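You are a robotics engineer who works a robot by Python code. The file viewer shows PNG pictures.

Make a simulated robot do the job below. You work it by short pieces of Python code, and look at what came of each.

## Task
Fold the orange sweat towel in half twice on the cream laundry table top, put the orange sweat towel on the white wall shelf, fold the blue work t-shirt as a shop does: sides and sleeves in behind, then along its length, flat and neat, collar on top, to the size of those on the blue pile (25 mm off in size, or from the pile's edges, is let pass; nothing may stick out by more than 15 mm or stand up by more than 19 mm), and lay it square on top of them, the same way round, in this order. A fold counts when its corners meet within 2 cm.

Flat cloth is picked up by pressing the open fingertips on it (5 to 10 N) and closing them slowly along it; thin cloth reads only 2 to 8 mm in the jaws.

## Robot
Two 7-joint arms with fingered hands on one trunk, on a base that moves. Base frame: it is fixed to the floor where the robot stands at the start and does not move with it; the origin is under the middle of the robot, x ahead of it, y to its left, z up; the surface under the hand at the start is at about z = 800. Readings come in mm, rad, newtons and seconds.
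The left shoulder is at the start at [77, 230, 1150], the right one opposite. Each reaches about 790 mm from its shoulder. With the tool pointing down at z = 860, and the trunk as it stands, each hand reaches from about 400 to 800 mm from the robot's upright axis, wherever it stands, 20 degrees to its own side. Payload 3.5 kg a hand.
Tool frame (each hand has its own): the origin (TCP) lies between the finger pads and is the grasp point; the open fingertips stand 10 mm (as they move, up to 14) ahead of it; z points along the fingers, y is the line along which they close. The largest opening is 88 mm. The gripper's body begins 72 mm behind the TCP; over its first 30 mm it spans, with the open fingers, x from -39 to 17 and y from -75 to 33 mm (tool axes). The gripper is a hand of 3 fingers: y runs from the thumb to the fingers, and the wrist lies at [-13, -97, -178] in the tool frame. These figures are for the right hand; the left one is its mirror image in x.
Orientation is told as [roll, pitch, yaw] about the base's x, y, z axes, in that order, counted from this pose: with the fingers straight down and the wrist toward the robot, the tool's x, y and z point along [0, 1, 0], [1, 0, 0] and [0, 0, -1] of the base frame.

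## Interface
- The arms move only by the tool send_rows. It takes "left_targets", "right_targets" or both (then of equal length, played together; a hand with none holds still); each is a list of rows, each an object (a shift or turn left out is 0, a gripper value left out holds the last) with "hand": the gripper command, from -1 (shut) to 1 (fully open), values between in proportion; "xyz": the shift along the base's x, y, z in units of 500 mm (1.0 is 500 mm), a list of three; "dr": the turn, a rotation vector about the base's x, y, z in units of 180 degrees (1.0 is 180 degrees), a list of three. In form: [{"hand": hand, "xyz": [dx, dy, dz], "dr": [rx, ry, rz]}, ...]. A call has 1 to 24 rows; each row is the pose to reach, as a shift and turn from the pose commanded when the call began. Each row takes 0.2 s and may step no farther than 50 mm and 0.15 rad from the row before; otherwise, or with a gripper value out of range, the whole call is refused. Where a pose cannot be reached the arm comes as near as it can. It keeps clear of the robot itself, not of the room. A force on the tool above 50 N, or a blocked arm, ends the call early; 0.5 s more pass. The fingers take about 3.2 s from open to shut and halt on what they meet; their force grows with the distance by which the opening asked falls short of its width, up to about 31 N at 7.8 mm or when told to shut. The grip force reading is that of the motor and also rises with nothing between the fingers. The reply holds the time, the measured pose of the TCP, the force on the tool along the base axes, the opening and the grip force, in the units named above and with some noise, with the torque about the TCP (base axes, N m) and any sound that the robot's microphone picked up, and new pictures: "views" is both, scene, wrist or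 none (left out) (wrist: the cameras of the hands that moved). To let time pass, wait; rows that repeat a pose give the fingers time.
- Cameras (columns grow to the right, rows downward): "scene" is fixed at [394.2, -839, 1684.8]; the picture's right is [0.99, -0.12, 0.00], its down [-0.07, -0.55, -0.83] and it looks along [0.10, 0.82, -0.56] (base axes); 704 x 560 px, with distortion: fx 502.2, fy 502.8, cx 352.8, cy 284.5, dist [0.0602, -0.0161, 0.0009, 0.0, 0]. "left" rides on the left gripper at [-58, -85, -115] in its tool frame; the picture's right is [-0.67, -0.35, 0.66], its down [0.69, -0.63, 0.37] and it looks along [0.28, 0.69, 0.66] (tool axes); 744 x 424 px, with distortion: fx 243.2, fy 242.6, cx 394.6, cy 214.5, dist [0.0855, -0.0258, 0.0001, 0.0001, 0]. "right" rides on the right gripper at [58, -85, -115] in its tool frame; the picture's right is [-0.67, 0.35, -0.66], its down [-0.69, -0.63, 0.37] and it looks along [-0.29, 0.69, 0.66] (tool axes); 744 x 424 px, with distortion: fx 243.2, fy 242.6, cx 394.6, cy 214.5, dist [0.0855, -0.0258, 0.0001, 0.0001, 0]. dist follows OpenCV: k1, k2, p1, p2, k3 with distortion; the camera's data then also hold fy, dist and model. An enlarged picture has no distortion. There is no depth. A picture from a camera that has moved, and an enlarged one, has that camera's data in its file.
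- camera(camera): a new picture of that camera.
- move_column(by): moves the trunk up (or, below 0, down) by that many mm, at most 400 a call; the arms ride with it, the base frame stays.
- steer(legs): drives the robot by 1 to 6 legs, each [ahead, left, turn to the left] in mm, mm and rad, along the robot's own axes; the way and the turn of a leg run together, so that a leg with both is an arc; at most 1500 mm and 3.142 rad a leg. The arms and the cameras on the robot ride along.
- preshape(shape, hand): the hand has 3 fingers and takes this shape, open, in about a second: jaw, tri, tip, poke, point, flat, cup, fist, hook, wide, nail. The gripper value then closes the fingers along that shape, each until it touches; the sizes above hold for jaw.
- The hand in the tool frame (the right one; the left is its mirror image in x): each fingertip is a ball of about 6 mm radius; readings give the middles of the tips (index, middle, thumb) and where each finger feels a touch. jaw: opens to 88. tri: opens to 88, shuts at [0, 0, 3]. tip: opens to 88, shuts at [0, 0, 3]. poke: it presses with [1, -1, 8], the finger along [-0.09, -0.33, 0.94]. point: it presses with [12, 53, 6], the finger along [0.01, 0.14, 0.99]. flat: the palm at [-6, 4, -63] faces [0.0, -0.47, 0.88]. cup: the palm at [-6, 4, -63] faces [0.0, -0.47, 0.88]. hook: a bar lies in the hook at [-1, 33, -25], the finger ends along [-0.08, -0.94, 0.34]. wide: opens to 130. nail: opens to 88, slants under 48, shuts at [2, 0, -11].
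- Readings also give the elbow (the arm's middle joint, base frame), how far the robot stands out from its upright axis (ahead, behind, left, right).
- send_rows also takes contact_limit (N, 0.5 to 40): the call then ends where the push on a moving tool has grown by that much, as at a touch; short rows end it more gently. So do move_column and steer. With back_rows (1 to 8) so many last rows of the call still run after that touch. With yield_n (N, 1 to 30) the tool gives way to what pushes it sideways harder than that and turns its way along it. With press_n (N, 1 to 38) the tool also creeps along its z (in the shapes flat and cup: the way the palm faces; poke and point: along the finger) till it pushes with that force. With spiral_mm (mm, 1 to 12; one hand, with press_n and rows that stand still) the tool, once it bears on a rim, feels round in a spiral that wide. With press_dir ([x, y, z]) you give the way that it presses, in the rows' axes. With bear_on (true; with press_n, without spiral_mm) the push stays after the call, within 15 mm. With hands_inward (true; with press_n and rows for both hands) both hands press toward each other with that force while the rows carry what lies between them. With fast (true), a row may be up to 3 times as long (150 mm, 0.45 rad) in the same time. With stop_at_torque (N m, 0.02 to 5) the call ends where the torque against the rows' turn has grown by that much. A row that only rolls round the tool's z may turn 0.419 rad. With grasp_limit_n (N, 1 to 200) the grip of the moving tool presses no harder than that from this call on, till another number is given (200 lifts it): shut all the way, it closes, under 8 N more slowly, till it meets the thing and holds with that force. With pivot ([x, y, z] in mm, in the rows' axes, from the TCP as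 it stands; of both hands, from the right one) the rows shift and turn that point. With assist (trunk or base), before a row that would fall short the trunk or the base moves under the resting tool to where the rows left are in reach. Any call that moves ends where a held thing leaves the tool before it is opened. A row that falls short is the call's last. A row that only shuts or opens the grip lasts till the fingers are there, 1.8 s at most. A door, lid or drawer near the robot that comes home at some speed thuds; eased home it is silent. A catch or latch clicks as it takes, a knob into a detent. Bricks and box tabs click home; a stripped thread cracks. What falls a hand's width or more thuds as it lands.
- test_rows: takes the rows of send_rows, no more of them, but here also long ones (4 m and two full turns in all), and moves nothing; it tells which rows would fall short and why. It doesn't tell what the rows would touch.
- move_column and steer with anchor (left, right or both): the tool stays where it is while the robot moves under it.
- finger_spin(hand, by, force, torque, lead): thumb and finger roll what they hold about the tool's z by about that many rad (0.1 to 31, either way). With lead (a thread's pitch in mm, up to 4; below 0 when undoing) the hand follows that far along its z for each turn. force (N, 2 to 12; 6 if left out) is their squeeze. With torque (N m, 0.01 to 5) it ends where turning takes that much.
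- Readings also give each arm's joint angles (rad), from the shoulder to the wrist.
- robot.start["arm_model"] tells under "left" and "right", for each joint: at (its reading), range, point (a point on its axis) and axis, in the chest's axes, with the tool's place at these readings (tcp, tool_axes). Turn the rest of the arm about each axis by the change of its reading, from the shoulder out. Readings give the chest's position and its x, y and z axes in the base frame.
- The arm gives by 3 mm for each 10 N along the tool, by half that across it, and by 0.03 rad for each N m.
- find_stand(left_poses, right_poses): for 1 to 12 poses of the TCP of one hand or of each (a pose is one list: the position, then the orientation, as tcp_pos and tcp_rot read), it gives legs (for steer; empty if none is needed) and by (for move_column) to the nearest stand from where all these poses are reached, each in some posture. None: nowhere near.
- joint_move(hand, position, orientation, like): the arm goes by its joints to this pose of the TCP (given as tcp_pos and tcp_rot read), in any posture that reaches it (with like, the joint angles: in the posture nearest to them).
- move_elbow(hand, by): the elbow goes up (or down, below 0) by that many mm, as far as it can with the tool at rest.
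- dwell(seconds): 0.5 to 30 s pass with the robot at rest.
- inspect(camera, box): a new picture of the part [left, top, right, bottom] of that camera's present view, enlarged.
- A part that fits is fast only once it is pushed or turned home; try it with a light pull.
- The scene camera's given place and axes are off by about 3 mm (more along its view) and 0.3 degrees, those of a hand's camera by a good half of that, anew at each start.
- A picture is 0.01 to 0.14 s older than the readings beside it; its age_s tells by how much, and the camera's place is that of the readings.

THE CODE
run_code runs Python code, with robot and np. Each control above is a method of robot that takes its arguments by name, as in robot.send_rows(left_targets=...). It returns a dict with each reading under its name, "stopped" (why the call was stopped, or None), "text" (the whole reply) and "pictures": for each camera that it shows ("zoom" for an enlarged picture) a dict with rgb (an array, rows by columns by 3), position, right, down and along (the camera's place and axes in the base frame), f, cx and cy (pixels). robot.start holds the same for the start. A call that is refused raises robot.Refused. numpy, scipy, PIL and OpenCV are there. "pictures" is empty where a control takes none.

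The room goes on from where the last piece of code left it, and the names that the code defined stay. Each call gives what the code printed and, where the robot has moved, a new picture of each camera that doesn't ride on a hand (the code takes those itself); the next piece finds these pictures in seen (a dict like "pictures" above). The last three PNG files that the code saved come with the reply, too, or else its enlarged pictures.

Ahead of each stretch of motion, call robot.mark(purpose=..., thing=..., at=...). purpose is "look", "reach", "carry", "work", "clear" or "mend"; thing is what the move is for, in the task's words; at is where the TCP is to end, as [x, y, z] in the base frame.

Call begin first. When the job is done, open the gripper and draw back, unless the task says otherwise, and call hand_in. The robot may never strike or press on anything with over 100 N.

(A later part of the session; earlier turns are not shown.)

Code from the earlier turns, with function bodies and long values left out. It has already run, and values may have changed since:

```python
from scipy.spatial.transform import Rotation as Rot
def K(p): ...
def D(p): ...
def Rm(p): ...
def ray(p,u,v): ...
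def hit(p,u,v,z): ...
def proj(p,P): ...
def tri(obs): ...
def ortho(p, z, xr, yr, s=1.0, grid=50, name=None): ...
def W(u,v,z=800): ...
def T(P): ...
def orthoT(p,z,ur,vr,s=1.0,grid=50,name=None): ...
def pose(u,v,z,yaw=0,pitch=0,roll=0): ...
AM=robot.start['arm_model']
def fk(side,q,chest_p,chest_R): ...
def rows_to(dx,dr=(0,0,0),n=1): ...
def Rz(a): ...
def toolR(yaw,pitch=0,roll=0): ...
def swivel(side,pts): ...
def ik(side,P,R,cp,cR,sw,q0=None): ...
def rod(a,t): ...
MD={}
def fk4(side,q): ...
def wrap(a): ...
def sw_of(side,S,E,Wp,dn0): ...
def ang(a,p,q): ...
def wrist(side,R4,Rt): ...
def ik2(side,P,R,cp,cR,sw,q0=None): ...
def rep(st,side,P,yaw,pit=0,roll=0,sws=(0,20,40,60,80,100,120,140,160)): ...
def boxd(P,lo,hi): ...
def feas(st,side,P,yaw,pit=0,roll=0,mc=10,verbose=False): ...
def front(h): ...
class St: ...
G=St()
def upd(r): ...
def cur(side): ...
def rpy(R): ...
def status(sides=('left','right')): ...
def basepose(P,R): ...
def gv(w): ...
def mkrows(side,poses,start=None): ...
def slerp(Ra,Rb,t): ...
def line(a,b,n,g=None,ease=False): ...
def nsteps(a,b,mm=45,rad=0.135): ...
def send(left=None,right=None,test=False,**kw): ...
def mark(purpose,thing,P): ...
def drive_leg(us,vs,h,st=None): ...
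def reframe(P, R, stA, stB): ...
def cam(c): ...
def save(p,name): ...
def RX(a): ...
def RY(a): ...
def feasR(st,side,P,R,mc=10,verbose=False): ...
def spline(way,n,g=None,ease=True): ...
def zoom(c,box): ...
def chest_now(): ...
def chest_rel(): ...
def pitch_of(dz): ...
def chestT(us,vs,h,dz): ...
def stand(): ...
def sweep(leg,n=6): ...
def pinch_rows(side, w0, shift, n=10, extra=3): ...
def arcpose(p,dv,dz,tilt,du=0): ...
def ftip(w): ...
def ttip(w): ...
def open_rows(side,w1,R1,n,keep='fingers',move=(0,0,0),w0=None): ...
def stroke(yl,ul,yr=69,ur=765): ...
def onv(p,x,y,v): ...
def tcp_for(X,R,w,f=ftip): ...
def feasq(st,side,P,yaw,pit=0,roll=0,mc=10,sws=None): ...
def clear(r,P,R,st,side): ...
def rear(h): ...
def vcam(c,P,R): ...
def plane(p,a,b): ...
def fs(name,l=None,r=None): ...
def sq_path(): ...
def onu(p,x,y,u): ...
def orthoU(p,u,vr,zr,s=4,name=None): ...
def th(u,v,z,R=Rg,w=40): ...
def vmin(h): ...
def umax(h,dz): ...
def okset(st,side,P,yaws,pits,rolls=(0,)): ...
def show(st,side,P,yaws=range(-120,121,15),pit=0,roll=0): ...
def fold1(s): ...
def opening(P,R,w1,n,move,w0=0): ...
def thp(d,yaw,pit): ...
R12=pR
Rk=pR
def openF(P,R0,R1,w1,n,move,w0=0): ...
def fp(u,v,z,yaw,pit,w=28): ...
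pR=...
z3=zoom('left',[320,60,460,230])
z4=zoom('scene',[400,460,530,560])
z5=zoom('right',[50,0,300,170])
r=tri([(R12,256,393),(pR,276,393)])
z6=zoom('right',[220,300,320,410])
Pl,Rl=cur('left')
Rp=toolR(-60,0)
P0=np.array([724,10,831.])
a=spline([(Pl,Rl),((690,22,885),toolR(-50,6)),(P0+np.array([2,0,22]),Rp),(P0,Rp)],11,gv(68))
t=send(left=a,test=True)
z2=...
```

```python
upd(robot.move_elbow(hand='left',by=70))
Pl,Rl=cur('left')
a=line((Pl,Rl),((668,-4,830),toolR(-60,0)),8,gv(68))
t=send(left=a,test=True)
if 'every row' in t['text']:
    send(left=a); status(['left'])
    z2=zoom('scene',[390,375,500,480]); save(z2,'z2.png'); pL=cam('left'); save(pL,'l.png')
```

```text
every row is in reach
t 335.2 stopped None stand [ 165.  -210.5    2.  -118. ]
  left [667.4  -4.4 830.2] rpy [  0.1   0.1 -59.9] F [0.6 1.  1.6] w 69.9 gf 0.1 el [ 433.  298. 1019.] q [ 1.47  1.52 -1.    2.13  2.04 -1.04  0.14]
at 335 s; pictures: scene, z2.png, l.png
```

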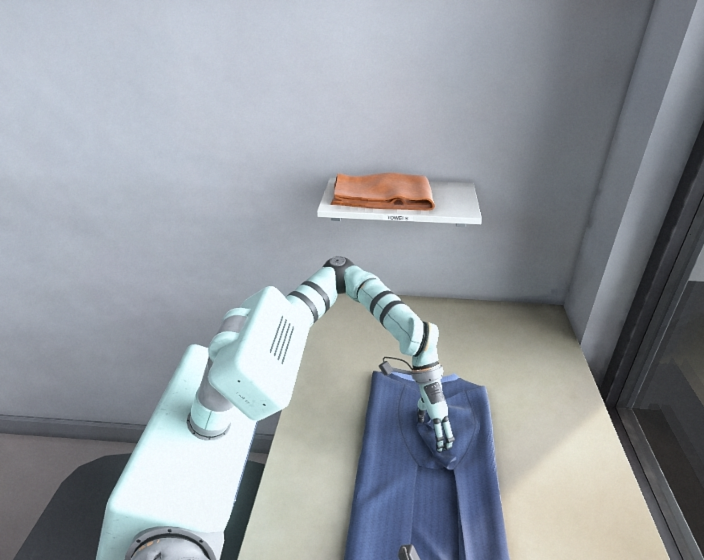

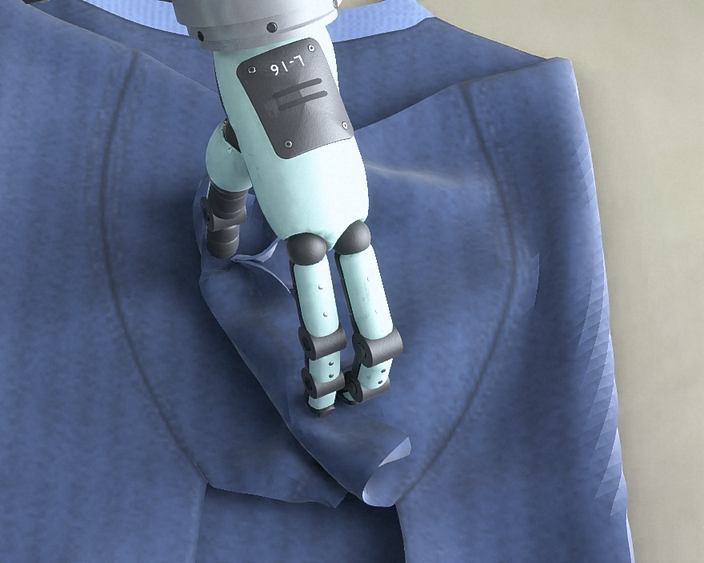

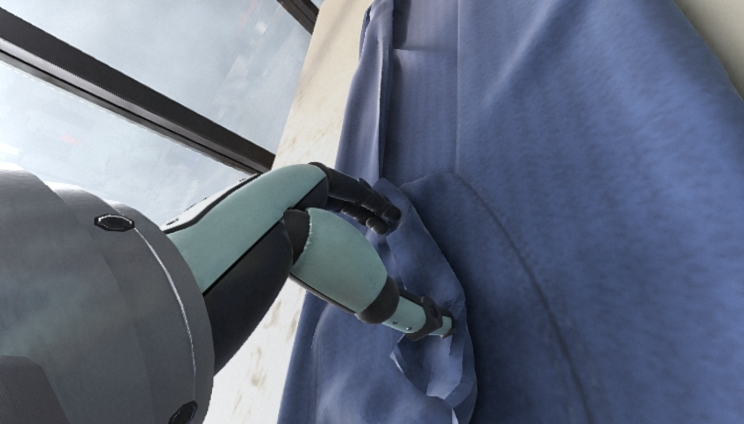

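```python
Pl,Rl=cur('left'); Rp=toolR(-60,-1)
P0=np.array([730,-14,822.5])
a=spline([(Pl,Rl),((672,-5,850),Rp),((715,-11,856),Rp),(P0+np.array([1,0,18]),Rp),(P0,Rp)],10,gv(62))
t=send(left=a,test=True)
if 'every row' in t['text']:
    send(left=a); status(['left'])
    P,R=cur('left'); print([np.round(P+R@np.array(x),1) for x in G.last['left_fingertips']])
    z2=zoom('scene',[400,385,500,480]); save(z2,'z2.png'); z3=zoom('left',[340,110,600,380]); save(z3,'z3.png')
```

```text
every row is in reach
t 337.5 stopped None stand [ 165.  -210.5    2.  -118. ]
  left [730.7 -14.5 822.7] rpy [ -0.3  -1.1 -59.9] F [0.9 2.3 2.6] w 63.0 gf 0.0 el [476. 273. 999.] q [ 1.51  1.34 -1.04  1.87  2.06 -1.09  0.04]
[array([744.5, -49.4, 820.8]), array([757.1, -41.8, 820.8]), array([711.5,  18.9, 819.2])]
at 337 s; pictures: scene, z2.png, z3.png
```

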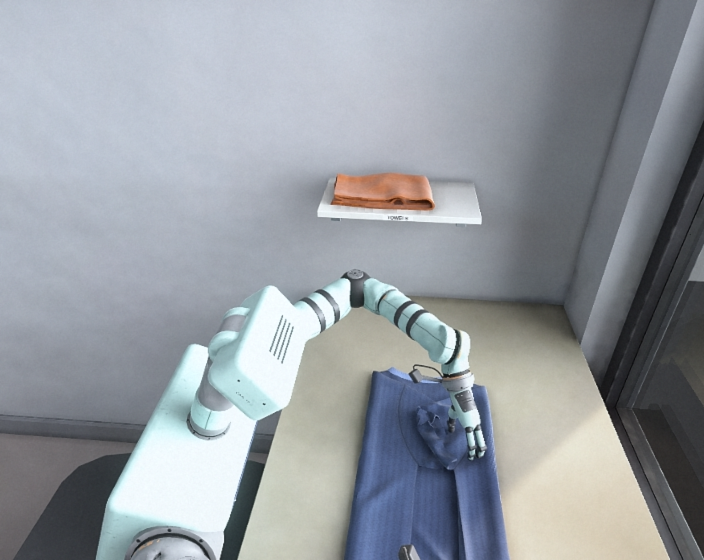

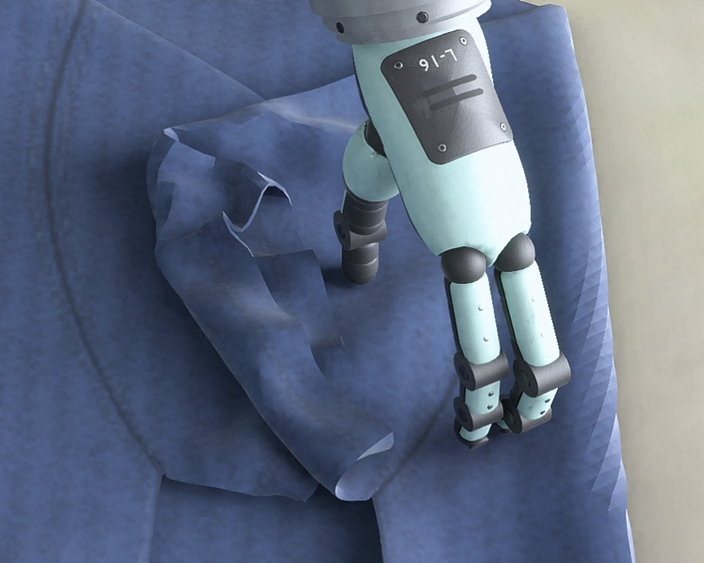

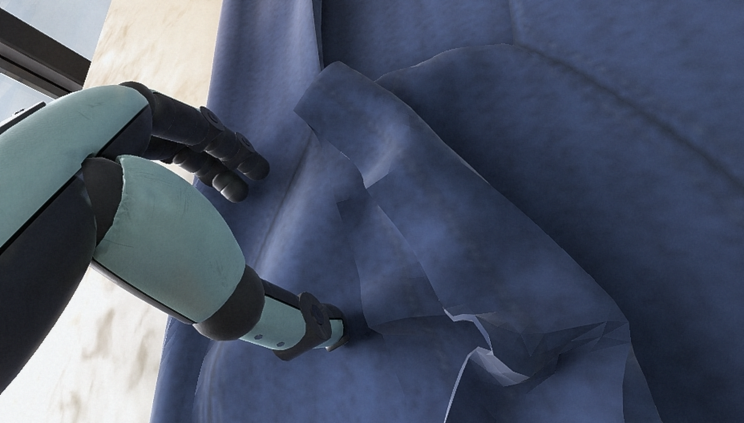

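```python
Pl,Rl=cur('left'); Rp=toolR(-60,0.5)
a=spline([(Pl,Rl),((700,-23,823.5),Rp),((672,-31,826),Rp)],9,gv(62),ease=False)
t=send(left=a,test=True)
if 'every row' in t['text']:
    send(left=a); status(['left'])
    z2=zoom('scene',[390,385,500,480]); save(z2,'z2.png'); z3=zoom('left',[340,110,600,380]); save(z3,'z3.png')
```

```text
every row is in reach
t 339.7 stopped None stand [ 164.9 -210.5    2.  -118. ]
  left [672.5 -30.8 826.4] rpy [  0.2   0.4 -60.2] F [0.8 0.1 0.6] w 63.0 gf 0.0 el [ 455.  286. 1013.] q [ 1.52  1.44 -1.04  2.12  1.96 -1.06  0.24]
at 340 s; pictures: scene, z2.png, z3.png
```

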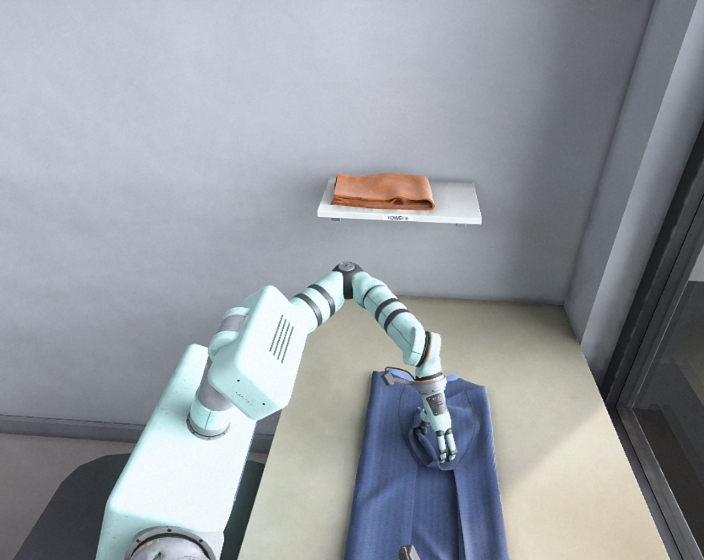

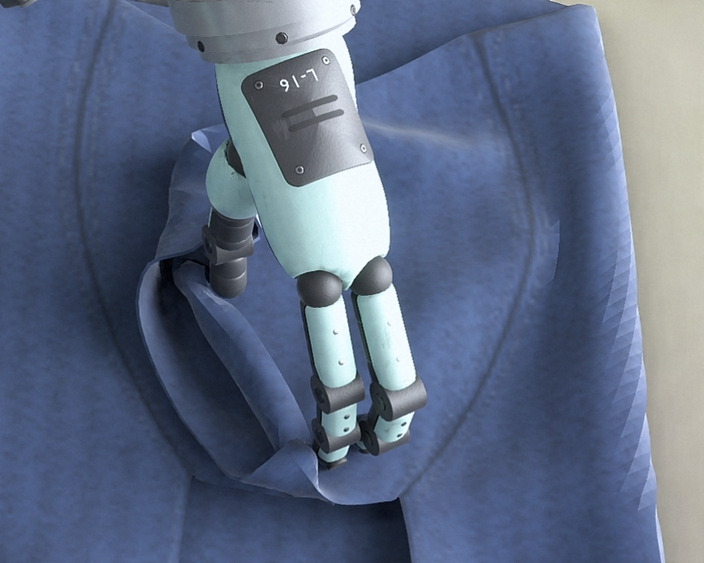

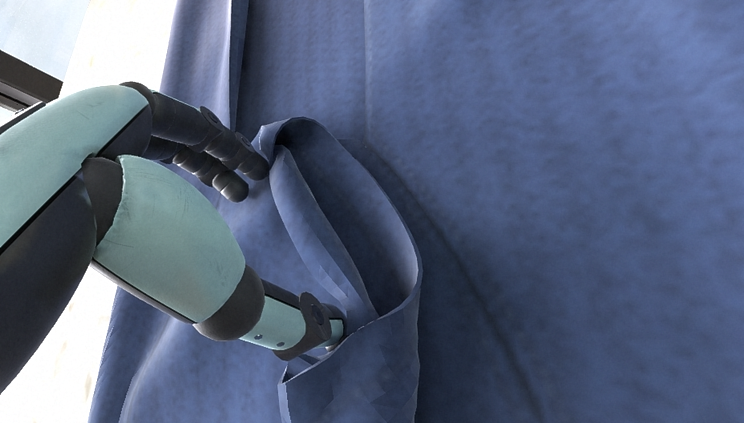

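```python
Pl,Rl=cur('left'); Rp=toolR(-60,0.5)
a=spline([(Pl,Rl),((648,-26,826),Rp),((628,-20,828),Rp),((612,-14,838),toolR(-60,4)),((612,-5,900),toolR(-58,8))],12,gv(74),ease=False)
t=send(left=a,test=True)
if 'every row' in t['text']:
    send(left=a); status(['left'])
    z2=zoom('scene',[380,385,500,480]); save(z2,'z2.png'); pL=cam('left'); save(pL,'l.png')
```

```text
every row is in reach
t 342.6 stopped None stand [ 164.9 -210.5    2.  -118. ]
  left [611.2  -4.6 900. ] rpy [ -0.1   7.8 -58.1] F [-0.5  0.7  1.8] w 74.7 gf 0.0 el [ 418.  299. 1060.] q [ 1.69  1.61 -0.98  2.26  2.26 -1.34  0.43]
at 343 s; pictures: scene, z2.png, l.png
```

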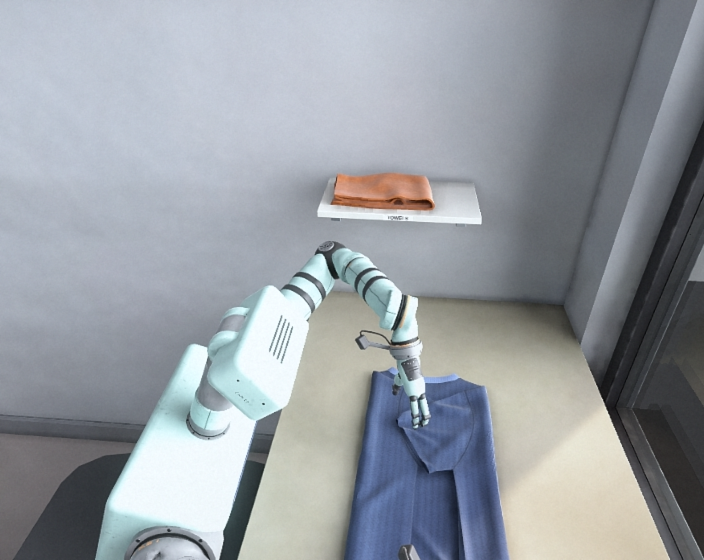

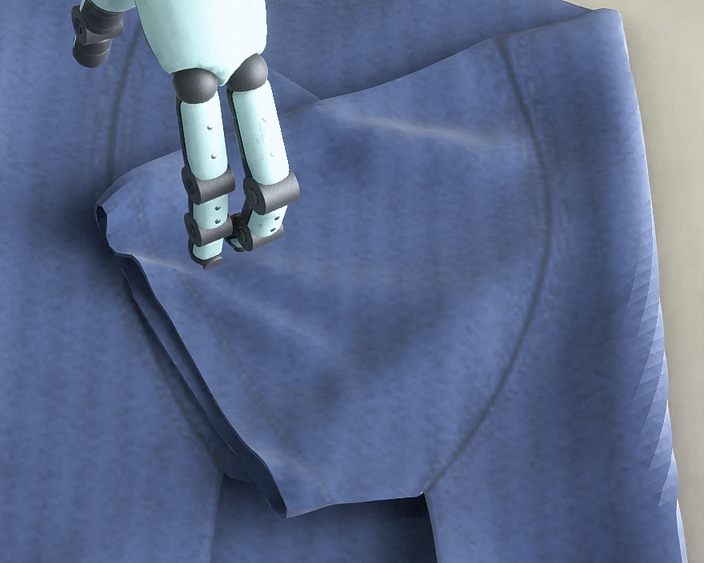

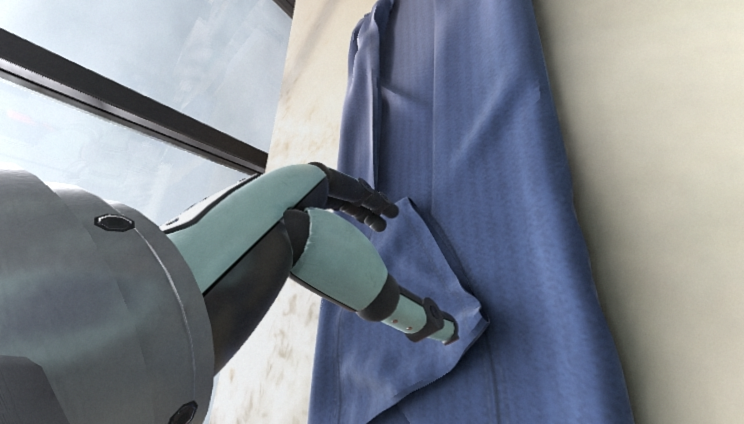

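```python
z3=zoom('left',[320,0,470,110]); save(z3,'z3.png')
pS=cam('scene'); orthoT(pS,812,(460,860),(-300,260),1.6,name='o.png')
pR=cam('right'); save(pR,'r.png')
```

```text
at 343 s; pictures: z3.png, o.png, r.png
```

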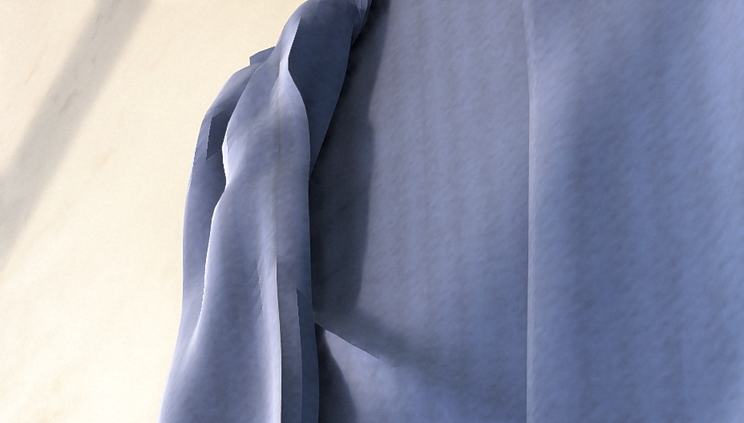

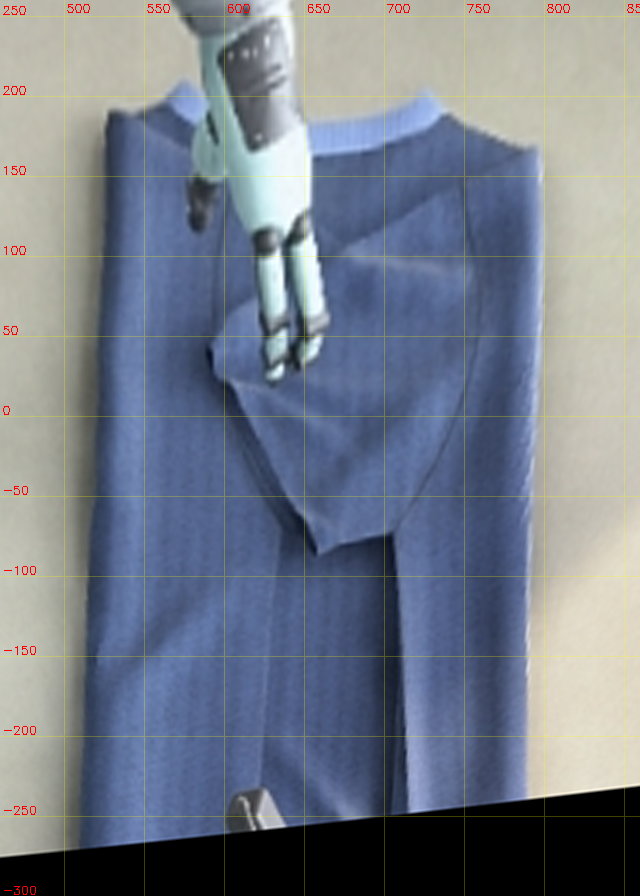

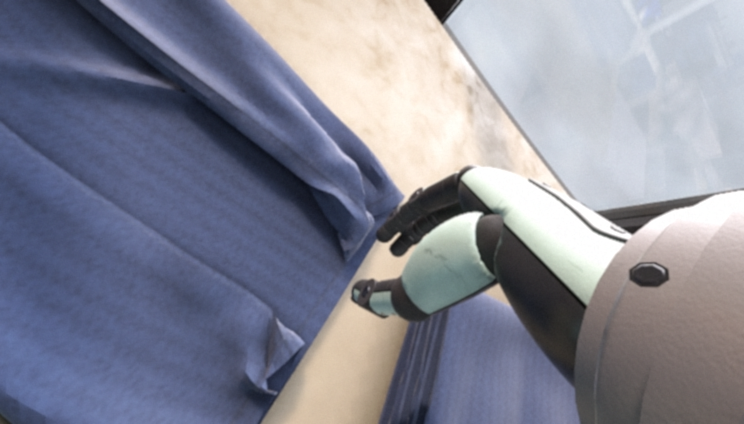

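```python
z1=zoom('right',[200,90,430,290]); z5=zoom('right',[50,0,300,170])
for nm,p,a,b in (('fold corner',z1,(556,225),(251,57)),('ridge kink',z1,(457,165),(224,147)),('notch',z1,(490,172),(213,138)),('front bend',z1,(404,222),(290,68)),('wrinkle',z5,(410,232),(316,322)),('crease',z5,(437,232),(298,290))):
    r=tri([(p,*a),(z3,*b)]); print(nm,np.round(T(r[0]),1),r[1])
z6=zoom('right',[290,130,410,275]); save(z6,'z6.png')
```

```text
fold corner [ 751.6 -476.5  819.6] [9.7, 9.7]
ridge kink [ 750.2 -417.2  820.8] [0.9, 0.9]
notch [ 759.6 -432.2  820. ] [0.1, 0.1]
front bend [ 705.6 -413.4  829.4] [0.1, 0.1]
wrinkle [ 703.7 -288.7  814.5] [0.2, 0.2]
crease [ 705.1 -296.8  823.8] [0.5, 0.5]
at 343 s; pictures: z6.png
```

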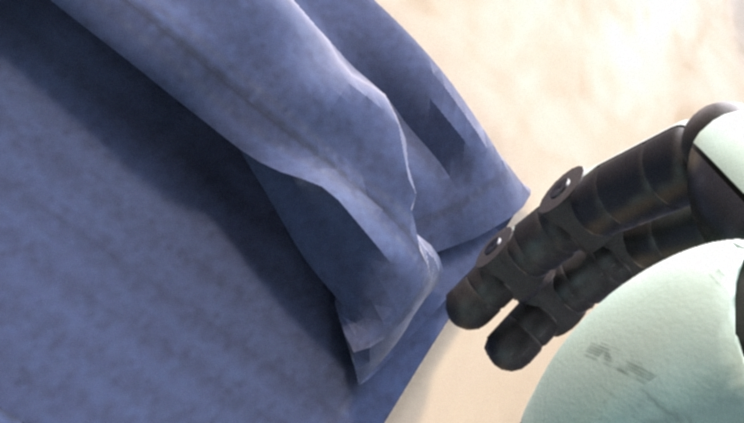

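```python
Pr,Rr_=cur('right'); Rq=toolR(80,-2)
P0=np.array([768,-392,822.])
b=spline([(Pr,Rr_),((735,-415,885),toolR(50,5)),(P0+np.array([0,0,25]),Rq),(P0,Rq)],16,gv(70))
t=send(right=b,test=True)
if 'every row' in t['text']:
    mark('mend','blue work t-shirt',P0)
    send(right=b); status(['right'])
    P,R=cur('right'); print([np.round(P+R@np.array(x),1) for x in G.last['right_fingertips']])
    pR=cam('right'); save(pR,'r.png'); z3=zoom('left',[320,0,470,110]); save(z3,'z3.png')
```

```text
every row is in reach
STOPPED stopped in row 10 (right hand): the arm was blocked; the commanded pose is now the measured one
t 345.0 stopped stopped in row 10 (right hand): the arm was blocked; the commanded pose is now the measured one stand [ 164.9 -210.4    2.  -118. ]
  right [ 725.2 -421.3  890.1] rpy [ 0.9  6.7 41.8] F [ 0.4 -3.4  0.9] w 70.8 gf 0.0 el [ 511. -658.  921.] q [ 1.18  1.13 -0.24  1.93  2.09 -2.02  0.85]
[array([ 751.3, -391.9,  881. ]), array([ 761.5, -401.2,  880.4]), array([ 694.2, -449. ,  892.6])]
at 345 s; pictures: scene, r.png, z3.png
```

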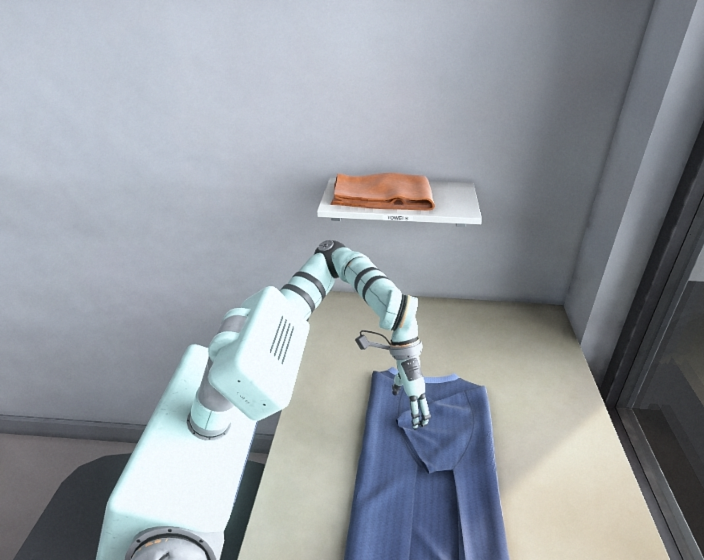

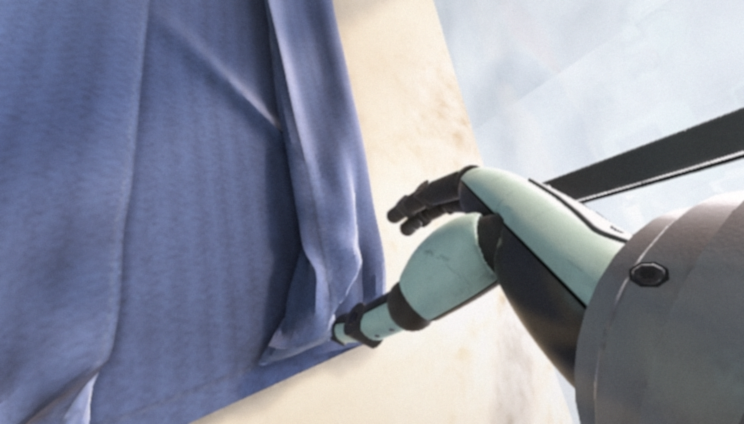

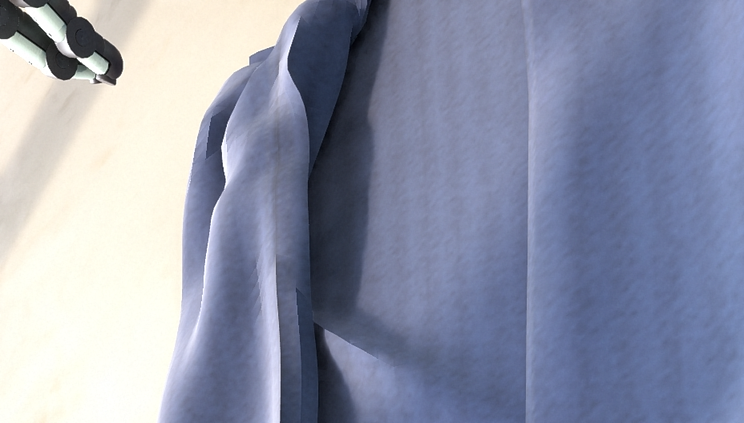

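```python
print(G.r['text'][-500:])
r=upd(robot.move_elbow(hand='right',by=170)); status(['right'])
print(len(G.log)); print(MD['left'].keys())
```

```text
6.0, 921.0]
right joints allow a turn about the tool's z of: [2.269, -1.047]
the right forearm leant on something, up to 31 N
trunk travel left (down, up): [-83.0, 371.0]
robot x, y, heading: [113.3, -242.1, -0.192]
stands out: [610.0, 260.0, 560.0, 540.0]
chest position: [193.5, -255.7, 988.8]
chest axes: [[0.9173, -0.1766, -0.3569], [0.189, 0.982, -0.0002], [0.3505, -0.0673, 0.9341]]
stops so far: 4
stopped in row 10 (right hand): the arm was blocked; the commanded pose is now the measured one
t 346.7 stopped None stand [ 164.9 -210.5    2.  -118. ]
  right [ 725.2 -421.3  890.7] rpy [ 0.8  6.7 41.7] F [-0.5 -2.5  0. ] w 70.8 gf 0.0 el [ 465. -680. 1090.] q [ 2.08  1.58 -1.55  1.97  2.13 -1.15  0.46]
94
dict_keys(['ax', 'pt', 'at', 'lo', 'hi', 'TA', 'tcp', 'wt'])
at 347 s; pictures: scene
```

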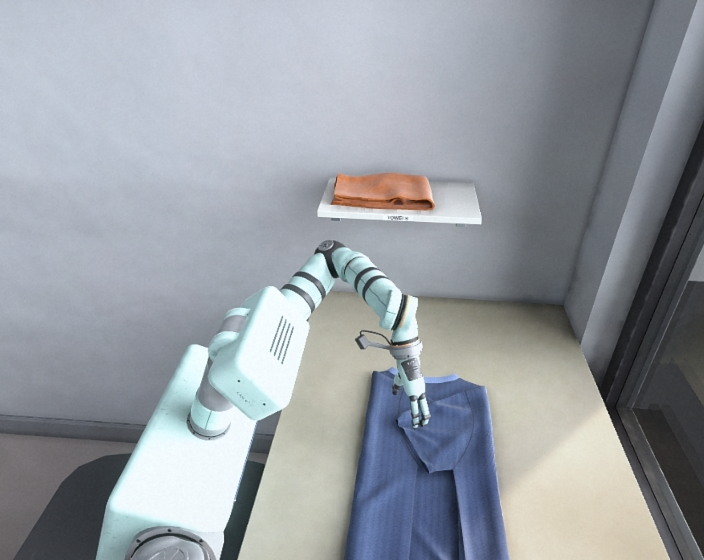

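```python
import re,ast
for i,t in enumerate(G.log):
    for l in t.split('\n'):
        if 'leant' in l: print(i,t.split('\n')[0],l)
def getv(t,k):
    m=re.search('^'+re.escape(k)+r': (.*)$',t,re.M); return ast.literal_eval(m.group(1)) if m else None
def fkJ(side,q):
    m=MD[side];R=np.eye(3);t=np.zeros(3);pts=[];axs=[]
    for i in range(7):
        p=R@m['pt'][i]+t; a=R@m['ax'][i]; pts.append(p);axs.append(a)
        Ri=rod(a,q[i]-m['at'][i]); R=Ri@R; t=Ri@(t-p)+p
    P=R@m['tcp']+t; Rt=R@np.array(AM[side]['tool_axes']).T
    J=np.array([np.r_[np.cross(axs[i],P-pts[i])/1000,axs[i]] for i in range(7)]).T
    return P,Rt,J,np.array(pts)
def track(side,q,poses,k=0,qp=None,sub=1):
    q=np.array(q,float); out=[]
    for P,R in poses:
        for it in range(3):
            P0,R0,J,pts=fkJ(side,q); e=np.r_[(P-P0)/1000,Rot.from_matrix(R@R0.T).as_rotvec()]
            Jp=J.T@np.linalg.inv(J@J.T+1e-6*np.eye(6)); dq=Jp@e
            if it==0 and k: dq+=(np.eye(7)-Jp@J)@(k*(qp(side)-q))
            q+=dq
        out.append(q.copy())
    return out
D=[]
for a,b in zip(G.log[:-1],G.log[1:]):
    if getv(a,'trunk travel left (down, up)')!=getv(b,'trunk travel left (down, up)') and abs(getv(a,'trunk travel left (down, up)')[0]-getv(b,'trunk travel left (down, up)')[0])>3: continue
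    for s in('left','right'):
        qa,qb=np.array(getv(a,s+'_joint angles')),np.array(getv(b,s+'_joint angles'))
        if np.abs(qa-qb).max()>0.15: D.append((s,qa,qb,getv(a,'time_s'),getv(b,'time_s')))
print(len(D))
def evalD(k=0,qp=None,verbose=False,DD=None):
    er=[]
    for s,qa,qb,ta,tb in DD or D:
        Pa,Ra,_,pa=fkJ(s,qa); Pb,Rb,_,pb=fkJ(s,qb); n=8
        q=track(s,qa,[(Pa+(Pb-Pa)*i/n,slerp(Ra,Rb,i/n)) for i in range(1,n+1)],k*(tb-ta)/n,qp)[-1]
        e=fkJ(s,q)[3][3]-pb[3]; er.append(np.linalg.norm(e))
        if verbose: print(s,ta,tb,'elbow move',np.round(pb[3]-pa[3]),'err',np.round(e),np.round(q-qb,2))
    return np.array(er)
er=evalD(verbose=True,DD=D[-42:])
```

```text
84 time_s: 318.7 the left forearm leant on something, up to 27 N
93 time_s: 345.0 the right forearm leant on something, up to 31 N
75
left 139.3 144.4 elbow move [-8. 53. 32.] err [16. -5. -9.] [ 0.06 -0.03  0.03  0.   -0.04 -0.07  0.07]
left 144.4 146.3 elbow move [-14.  20.  22.] err [ 0. -0. -0.] [ 0. -0.  0.  0. -0. -0.  0.]
left 146.3 150.0 elbow move [ 12. -27. -25.] err [ 1. -0. -1.] [ 0.   -0.    0.    0.   -0.   -0.01  0.01]
left 154.0 159.3 elbow move [ -5. -26. -10.] err [ 2. -1. -1.] [ 0.01 -0.    0.    0.   -0.   -0.01  0.01]
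left 159.3 168.0 elbow move [230. 130. 410.] err [  28.   40. -102.] [ 1.94 -0.78 -1.31  0.18 -0.86 -0.45  0.54]
left 168.0 172.1 elbow move [-245.   22. -247.] err [ 4. -1. -6.] [ 0.03 -0.01 -0.    0.   -0.02 -0.03  0.02]
left 172.1 180.8 elbow move [371. -51. 157.] err [  7. -78.  38.] [-2.71  1.73  1.22 -0.85  1.77  0.18 -0.5 ]
left 180.8 189.5 elbow move [-293.   24. -253.] err [-22.   5.  15.] [-0.09  0.04 -0.02 -0.    0.01  0.12 -0.06]
left 189.5 195.4 elbow move [ 19. -93. -78.] err [ 3. -1. -1.] [ 0.01 -0.    0.01  0.   -0.   -0.02  0.01]
left 195.4 197.2 elbow move [-43.  62.  53.] err [-2.  0.  1.] [-0.01  0.   -0.   -0.    0.    0.01 -0.01]
left 197.2 206.1 elbow move [  26. -109.  -69.] err [-1.  0.  0.] [-0.    0.   -0.   -0.    0.    0.01 -0.01]
left 206.1 207.6 elbow move [ 57. -40. -15.] err [ 2. -0. -0.] [ 0.01 -0.    0.01  0.   -0.   -0.01  0.01]
left 215.9 217.5 elbow move [-52.   2.   2.] err [26. -7. -2.] [ 0.09 -0.03  0.09  0.   -0.03 -0.11  0.09]
left 236.2 243.0 elbow move [-204.   -9. -221.] err [-1.  1.  2.] [-0.01  0.01 -0.01 -0.    0.01  0.01 -0.01]
left 243.0 246.7 elbow move [-59. -50. -39.] err [ 2. -1. -1.] [ 0.01 -0.01  0.01  0.   -0.01 -0.01  0.01]
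right 253.1 254.5 elbow move [19. 11. -4.] err [-11. -16. -19.] [-0.15 -0.07  0.19 -0.01  0.25 -0.   -0.32]
right 254.5 257.6 elbow move [17. 16.  5.] err [-5. -8. -8.] [-0.05 -0.04  0.07 -0.    0.11  0.01 -0.15]
left 266.7 268.9 elbow move [-45.  -1.  25.] err [ 0. -1. -1.] [ 0.   -0.    0.    0.   -0.   -0.01  0.  ]
right 266.7 268.9 elbow move [-4. -4. -2.] err [1. 2. 1.] [ 0.01  0.01 -0.01  0.   -0.01 -0.    0.02]
left 268.9 271.7 elbow move [239. 222. 160.] err [ 3. -3. -9.] [ 0.01 -0.03  0.01  0.    0.   -0.04  0.01]
right 268.9 271.7 elbow move [-7. 21. 36.] err [ 5. 14. 11.] [ 0.05  0.06 -0.07  0.   -0.18  0.01  0.21]
left 271.7 277.9 elbow move [ 190. -116.   10.] err [-0.  0.  0.] [ 0.  0. -0.  0.  0.  0.  0.]
right 271.7 277.9 elbow move [ 29.   5. -26.] err [15. 59. 40.] [ 0.2   0.22 -0.31  0.01 -0.62  0.22  0.69]
left 277.9 280.4 elbow move [ 21. -31.   5.] err [-0. -0. -0.] [-0. -0.  0. -0. -0. -0. -0.]
right 277.9 280.4 elbow move [  1. -13. -20.] err [-12. -25. -30.] [-0.22 -0.09  0.27 -0.01  0.17 -0.06 -0.27]
left 280.4 283.5 elbow move [-37.  55.   7.] err [-0.  0.  1.] [ 0.    0.   -0.01  0.    0.    0.    0.  ]
right 280.4 283.5 elbow move [-37.  -8.  34.] err [-11. -29. -35.] [-0.25 -0.13  0.31 -0.01  0.18  0.   -0.33]
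left 283.5 285.1 elbow move [ 68. -96.  77.] err [-0.  0.  0.] [ 0.  0. -0.  0.  0.  0.  0.]
right 283.5 285.1 elbow move [-52.  23.  57.] err [-2. 45. 32.] [ 0.1   0.19 -0.19  0.01 -0.36  0.14  0.41]
left 305.1 315.6 elbow move [-37.  67.  20.] err [ 2. -2. -2.] [-0.   -0.01  0.01 -0.    0.   -0.02  0.  ]
left 315.6 318.7 elbow move [-25.  29. -63.] err [ 0. -0. -0.] [-0. -0.  0. -0.  0. -0.  0.]
left 318.7 323.3 elbow move [-154.   83.  114.] err [ 122.  -84. -201.] [-0.35 -0.88  0.79 -0.02  0.24 -1.06 -0.07]
left 323.3 326.0 elbow move [ 32. -10.   2.] err [ 0.  0. -0.] [-0. -0.  0. -0.  0. -0.  0.]
right 323.3 326.0 elbow move [-15.  -8.  22.] err [ 1.  0. -1.] [-0.   -0.    0.01 -0.    0.   -0.01  0.  ]
left 326.0 329.4 elbow move [-15.  -8.  39.] err [ 1.  0. -1.] [-0.01 -0.    0.01 -0.    0.   -0.    0.  ]
right 326.0 329.4 elbow move [-32.  -7.  45.] err [-1. -0.  1.] [ 0.  0. -0.  0. -0.  0. -0.]
left 329.4 332.0 elbow move [103. -31. -90.] err [-3.  2.  5.] [ 0.02  0.02 -0.03  0.    0.01  0.03 -0.01]
left 332.0 335.2 elbow move [-60.  24.  63.] err [ 30.  -4. -63.] [-0.35 -0.18  0.48 -0.02 -0.03 -0.31  0.14]
left 335.2 337.5 elbow move [ 47. -27.  -5.] err [ 1.  0. -2.] [-0.01 -0.    0.02 -0.   -0.   -0.01  0.  ]
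left 337.5 339.7 elbow move [-23.  13.   6.] err [-0. -0.  1.] [ 0.01  0.   -0.01  0.    0.    0.   -0.  ]
left 339.7 342.6 elbow move [-52.  14.  31.] err [-2. -0.  2.] [ 0.02  0.01 -0.03  0.   -0.    0.01 -0.01]
right 342.6 345.0 elbow move [ 75.  37. -72.] err [-1. -1.  1.] [ 0.    0.01 -0.01  0.   -0.    0.01 -0.  ]
at 347 s; pictures: none, as the robot has not moved
```

```python
PA=np.radians(10); PC=np.array([559,-718,0.])
def clr(side,q,c,Rc,ptop=858):
    P,Rt,J,pts=fkJ(side,q); pts=c+pts@Rc.T; P=c+Rc@P; Rt=Rc@Rt
    S,E,Wp=pts[1],pts[3],pts[5]; t=np.linspace(0,1,7)[:,None]
    X=np.vstack([S+(E-S)*t,E+(Wp-E)*t]); rad=np.r_[np.linspace(62,68,7),np.linspace(68,50,7)]
    tb=(boxd(X,(328,-920,770),(1064,543,825))-rad).min()
    Q=(X-PC)@Rz(PA); pl=(boxd(Q,(-180,-140,800),(180,140,ptop))-rad).min()
    sh=(boxd(X,(378,328,1148),(760,545,1230))-rad).min()
    m=MD[side]; jm=np.minimum(q-m['lo'],m['hi']-q)
    return dict(table=tb,pile=pl,shelf=sh,wall=(538-X[:,1]-rad).min(),jm=jm.min(),j=int(jm.argmin())+1,E=E,X=X,rad=rad)
def predict(side,rows,q0=None,st=None,verbose=True):
    c,Rc=chest_now() if st is None else chestT(*st)
    q0=np.array(G.last[side+'_joint angles']) if q0 is None else q0
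    if st is None:
        Pm,Rm,_,_=fkJ(side,q0); Pc,Rcur=cur(side); dP=Pm-Rc.T@(Pc-c)
    else: dP=np.zeros(3)
    qs=track(side,q0,[(Rc.T@(np.array(r[0])-c)+dP,Rc.T@r[1]) for r in rows]); cs=[clr(side,q,c,Rc) for q in qs]
    res={k:min(x[k] for x in cs) for k in('table','pile','shelf','wall','jm')}; j=min(cs,key=lambda x:x['jm'])['j']
    step=np.abs(np.diff(np.array([q0]+qs),axis=0)).max()
    if verbose: print(' pred',side,{k:(int(v) if k!='jm' else round(float(v),2)) for k,v in res.items()},'j',j,'E',np.round(cs[-1]['E']),'q',np.round(qs[-1],2),'step',round(step,2))
    res['q']=qs[-1]; res['qs']=qs; res['cs']=cs; res['step']=step; return res
def go(left=None,right=None,mc=12,**kw):
    ok=True
    for s,r in(('left',left),('right',right)):
        if r:
            p=predict(s,r); ok&=min(p['table'],p['pile'],p['shelf'],p['wall'])>mc
    t=send(left=left,right=right,test=True); ok&='every row' in t['text']
    if not ok: print('NOT SENT'); return False
    send(left=left,right=right,**kw); status([s for s,r in(('left',left),('right',right)) if r]); return not G.r['stopped']
Pr,Rr_=cur('right')
b=spline([(Pr,Rr_),(P0+np.array([-3,-2,30]),toolR(76,-1)),(P0,Rq)],9,gv(70))
b2=spline([(P0,Rq),((725,-390,823),Rq),((695,-388,826),toolR(80,0)),((680,-385,880),toolR(78,4))],12,gv(70),ease=False)
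predict('right',b+b2)
if go(right=b):
    P,R=cur('right'); print([np.round(P+R@np.array(x),1) for x in G.last['right_fingertips']])
    pR=cam('right'); save(pR,'r.png'); z3=zoom('left',[320,0,470,110]); save(z3,'z3.png')
```

```text
pred right {'table': 104, 'pile': 94, 'shelf': 718, 'wall': 911, 'jm': 0.32} j 5 E [ 476. -680. 1075.] q [ 1.95  1.55 -1.41  2.    2.45 -1.18 -0.21] step 0.14
 pred right {'table': 104, 'pile': 94, 'shelf': 718, 'wall': 911, 'jm': 0.32} j 5 E [ 522. -654. 1032.] q [ 1.76  1.35 -1.39  1.61  2.55 -1.13 -0.6 ] step 0.14
every row is in reach
t 349.0 stopped None stand [ 165.  -210.5    2.  -118. ]
  right [ 768.2 -391.8  821.4] rpy [ 0.1 -2.3 80. ] F [-0.7 -2.   0.9] w 70.8 gf 0.1 el [ 520. -655. 1031.] q [ 1.75  1.35 -1.38  1.61  2.54 -1.12 -0.61]
[array([ 770.8, -351.7,  818.4]), array([ 784.6, -352.6,  818.2]), array([ 761. , -432.8,  817.3])]
at 349 s; pictures: scene, r.png, z3.png
```

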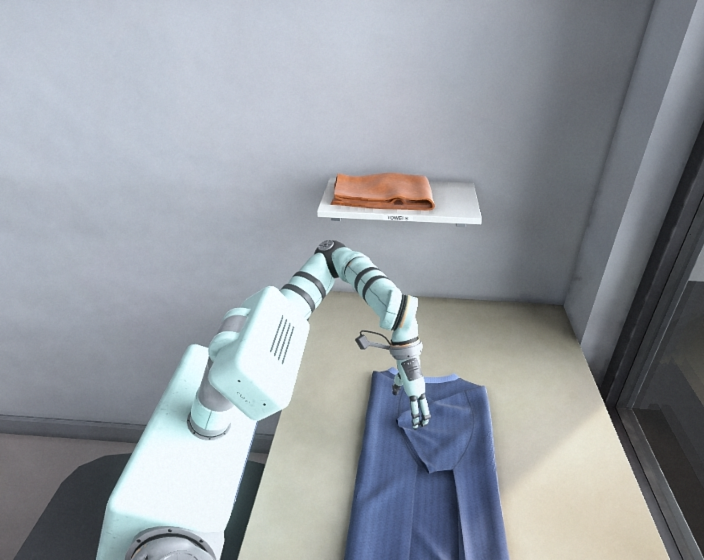

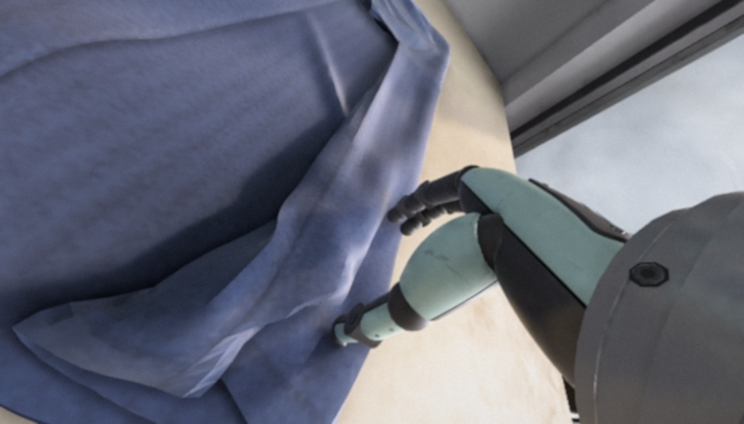

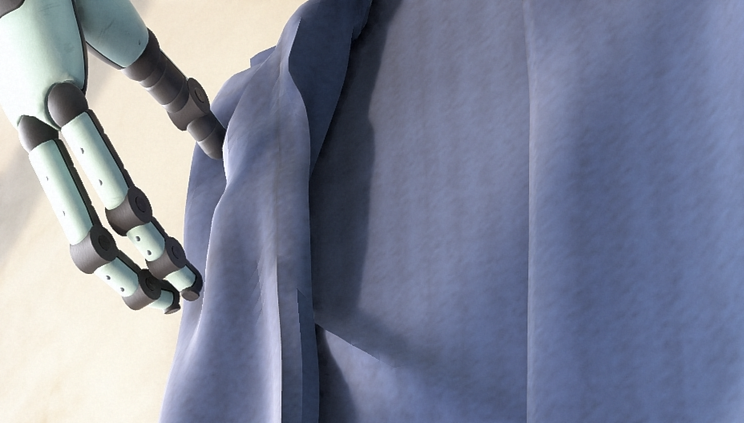

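```python
Pr,Rr_=cur('right')
b=spline([(Pr,Rr_),((750,-392,820.5),Rq),((722,-393,822),Rq)],7,gv(70),ease=False)
if go(right=b):
    pR=cam('right'); save(pR,'r.png'); z3=zoom('left',[320,0,470,110]); save(z3,'z3.png')
```

```text
pred right {'table': 104, 'pile': 94, 'shelf': 721, 'wall': 913, 'jm': 0.33} j 5 E [ 494. -677. 1041.] q [ 1.74  1.47 -1.39  1.83  2.48 -1.04 -0.54] step 0.03
every row is in reach
t 350.8 stopped None stand [ 165.  -210.5    2.  -118. ]
  right [ 721.7 -393.6  823. ] rpy [-0.1 -1.8 79.9] F [ 0.4 -1.9  0.3] w 70.8 gf 0.1 el [ 491. -677. 1040.] q [ 1.73  1.47 -1.37  1.84  2.47 -1.04 -0.53]
at 351 s; pictures: scene, r.png, z3.png
```

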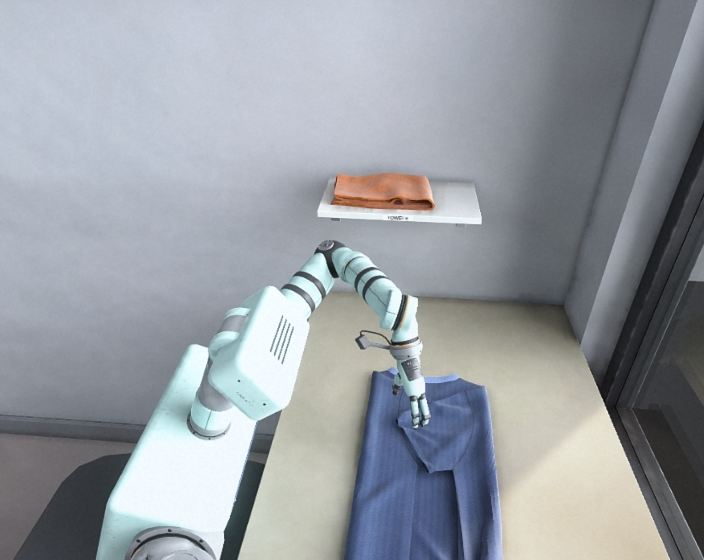

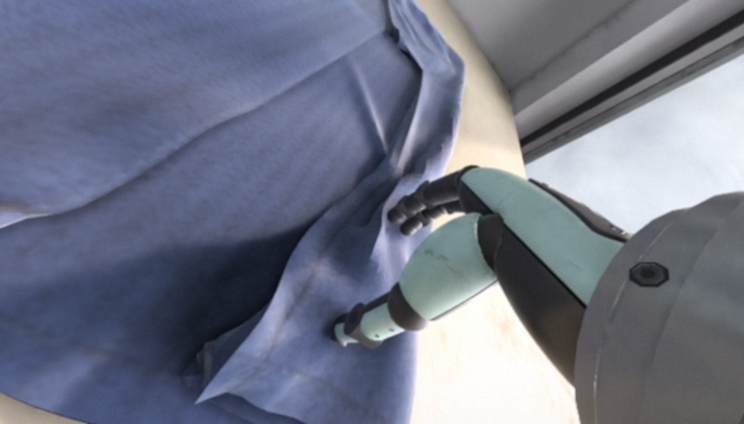

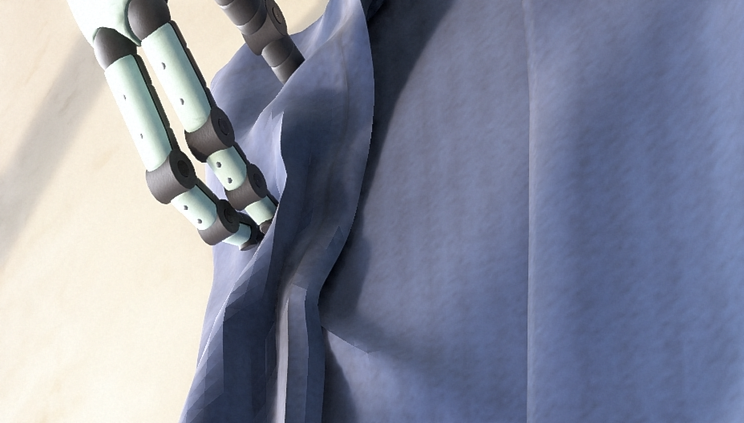

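```python
Pr,Rr_=cur('right')
b=spline([(Pr,Rr_),((712,-393,830),Rq),((700,-400,870),toolR(70,2)),((690,-420,925),toolR(55,4))],8,gv(70),ease=False)
if go(right=b):
    pR=cam('right'); save(pR,'r.png'); z3=zoom('left',[320,0,470,110]); save(z3,'z3.png')
    orthoT(pR,812,(470,850),(-520,-120),2.2,name='o.png')
```

```text
pred right {'table': 104, 'pile': 102, 'shelf': 719, 'wall': 911, 'jm': 0.41} j 5 E [ 442. -694. 1089.] q [ 2.05  1.67 -1.41  2.03  2.33 -1.23  0.22] step 0.11
every row is in reach
t 353.2 stopped None stand [ 164.9 -210.5    2.  -118. ]
  right [ 690.1 -419.9  924.7] rpy [-0.   3.9 55.2] F [ 1.1 -2.1  0.3] w 70.8 gf 0.1 el [ 441. -695. 1087.] q [ 2.01  1.67 -1.37  2.03  2.32 -1.23  0.22]
Traceback (most recent call last):
  File "code181", line 5, in <module>
    orthoT(pR,812,(470,850),(-520,-120),2.2,name='o.png')
    ~~~~~~^^^^^^^^^^^^^^^^^^^^^^^^^^^^^^^^^^^^^^^^^^^^^^^
  File "code3", line 10, in orthoT
    return ortho(q,z,ur,vr,s,grid,name)
  File "code2", line 33, in ortho
    X,Y=np.meshgrid(xs,ys); uv=proj(p,np.stack([X.ravel(),Y.ravel(),np.full(X.size,z)],1))
                               ~~~~^^^^^^^^^^^^^^^^^^^^^^^^^^^^^^^^^^^^^^^^^^^^^^^^^^^^^^^
  File "code2", line 18, in proj
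    x=c[:,0]/c[:,2]; y=c[:,1]/c[:,2]; k1,k2,p1,p2,k3=D(p); r2=x*x+y*y
                                                     ~^^^
TypeError: 'list' object is not callable
at 353 s; pictures: scene, r.png, z3.png
```

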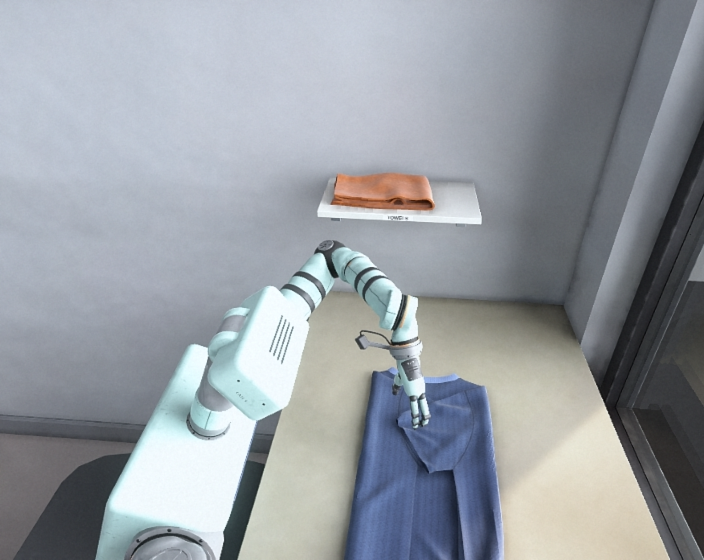

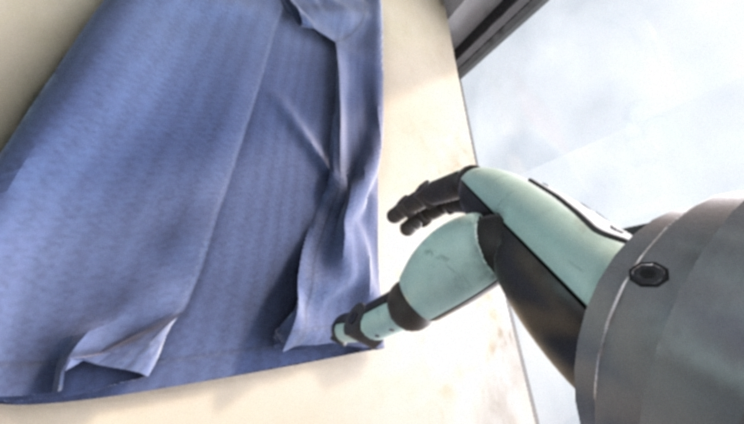

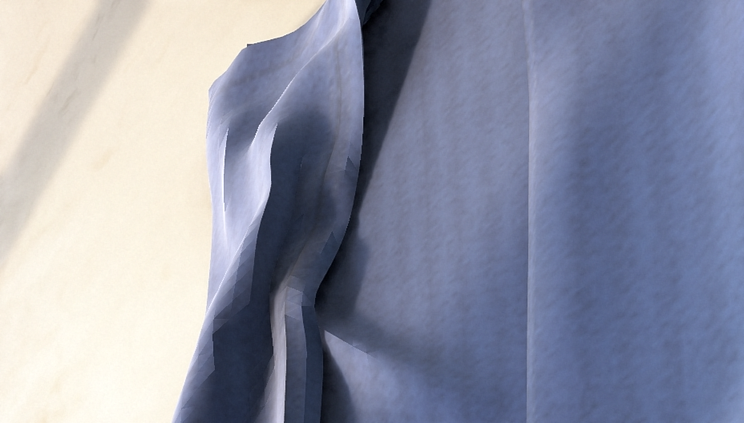

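```python
DATA=D
print([k for k in pR if k!='rgb'],[k for k in z3 if k!='rgb'],pR.get('dist'),z3.get('dist'))
def D(p):
    d=p.get('dist'); return list(d) if d is not None else [0,0,0,0,0]
orthoT(pR,812,(470,850),(-520,-120),2.2,name='o.png')
z1=zoom('right',[240,100,420,370]); save(z1,'z1.png')
```

```text
['position', 'right', 'down', 'along', 'f', 'cx', 'cy', 'fy', 'dist', 'model', 'age_s'] ['position', 'right', 'down', 'along', 'f', 'cx', 'cy', 'age_s'] [ 0.0855 -0.0258  0.0001  0.0001  0.    ] None
at 353 s; pictures: o.png, z1.png
```

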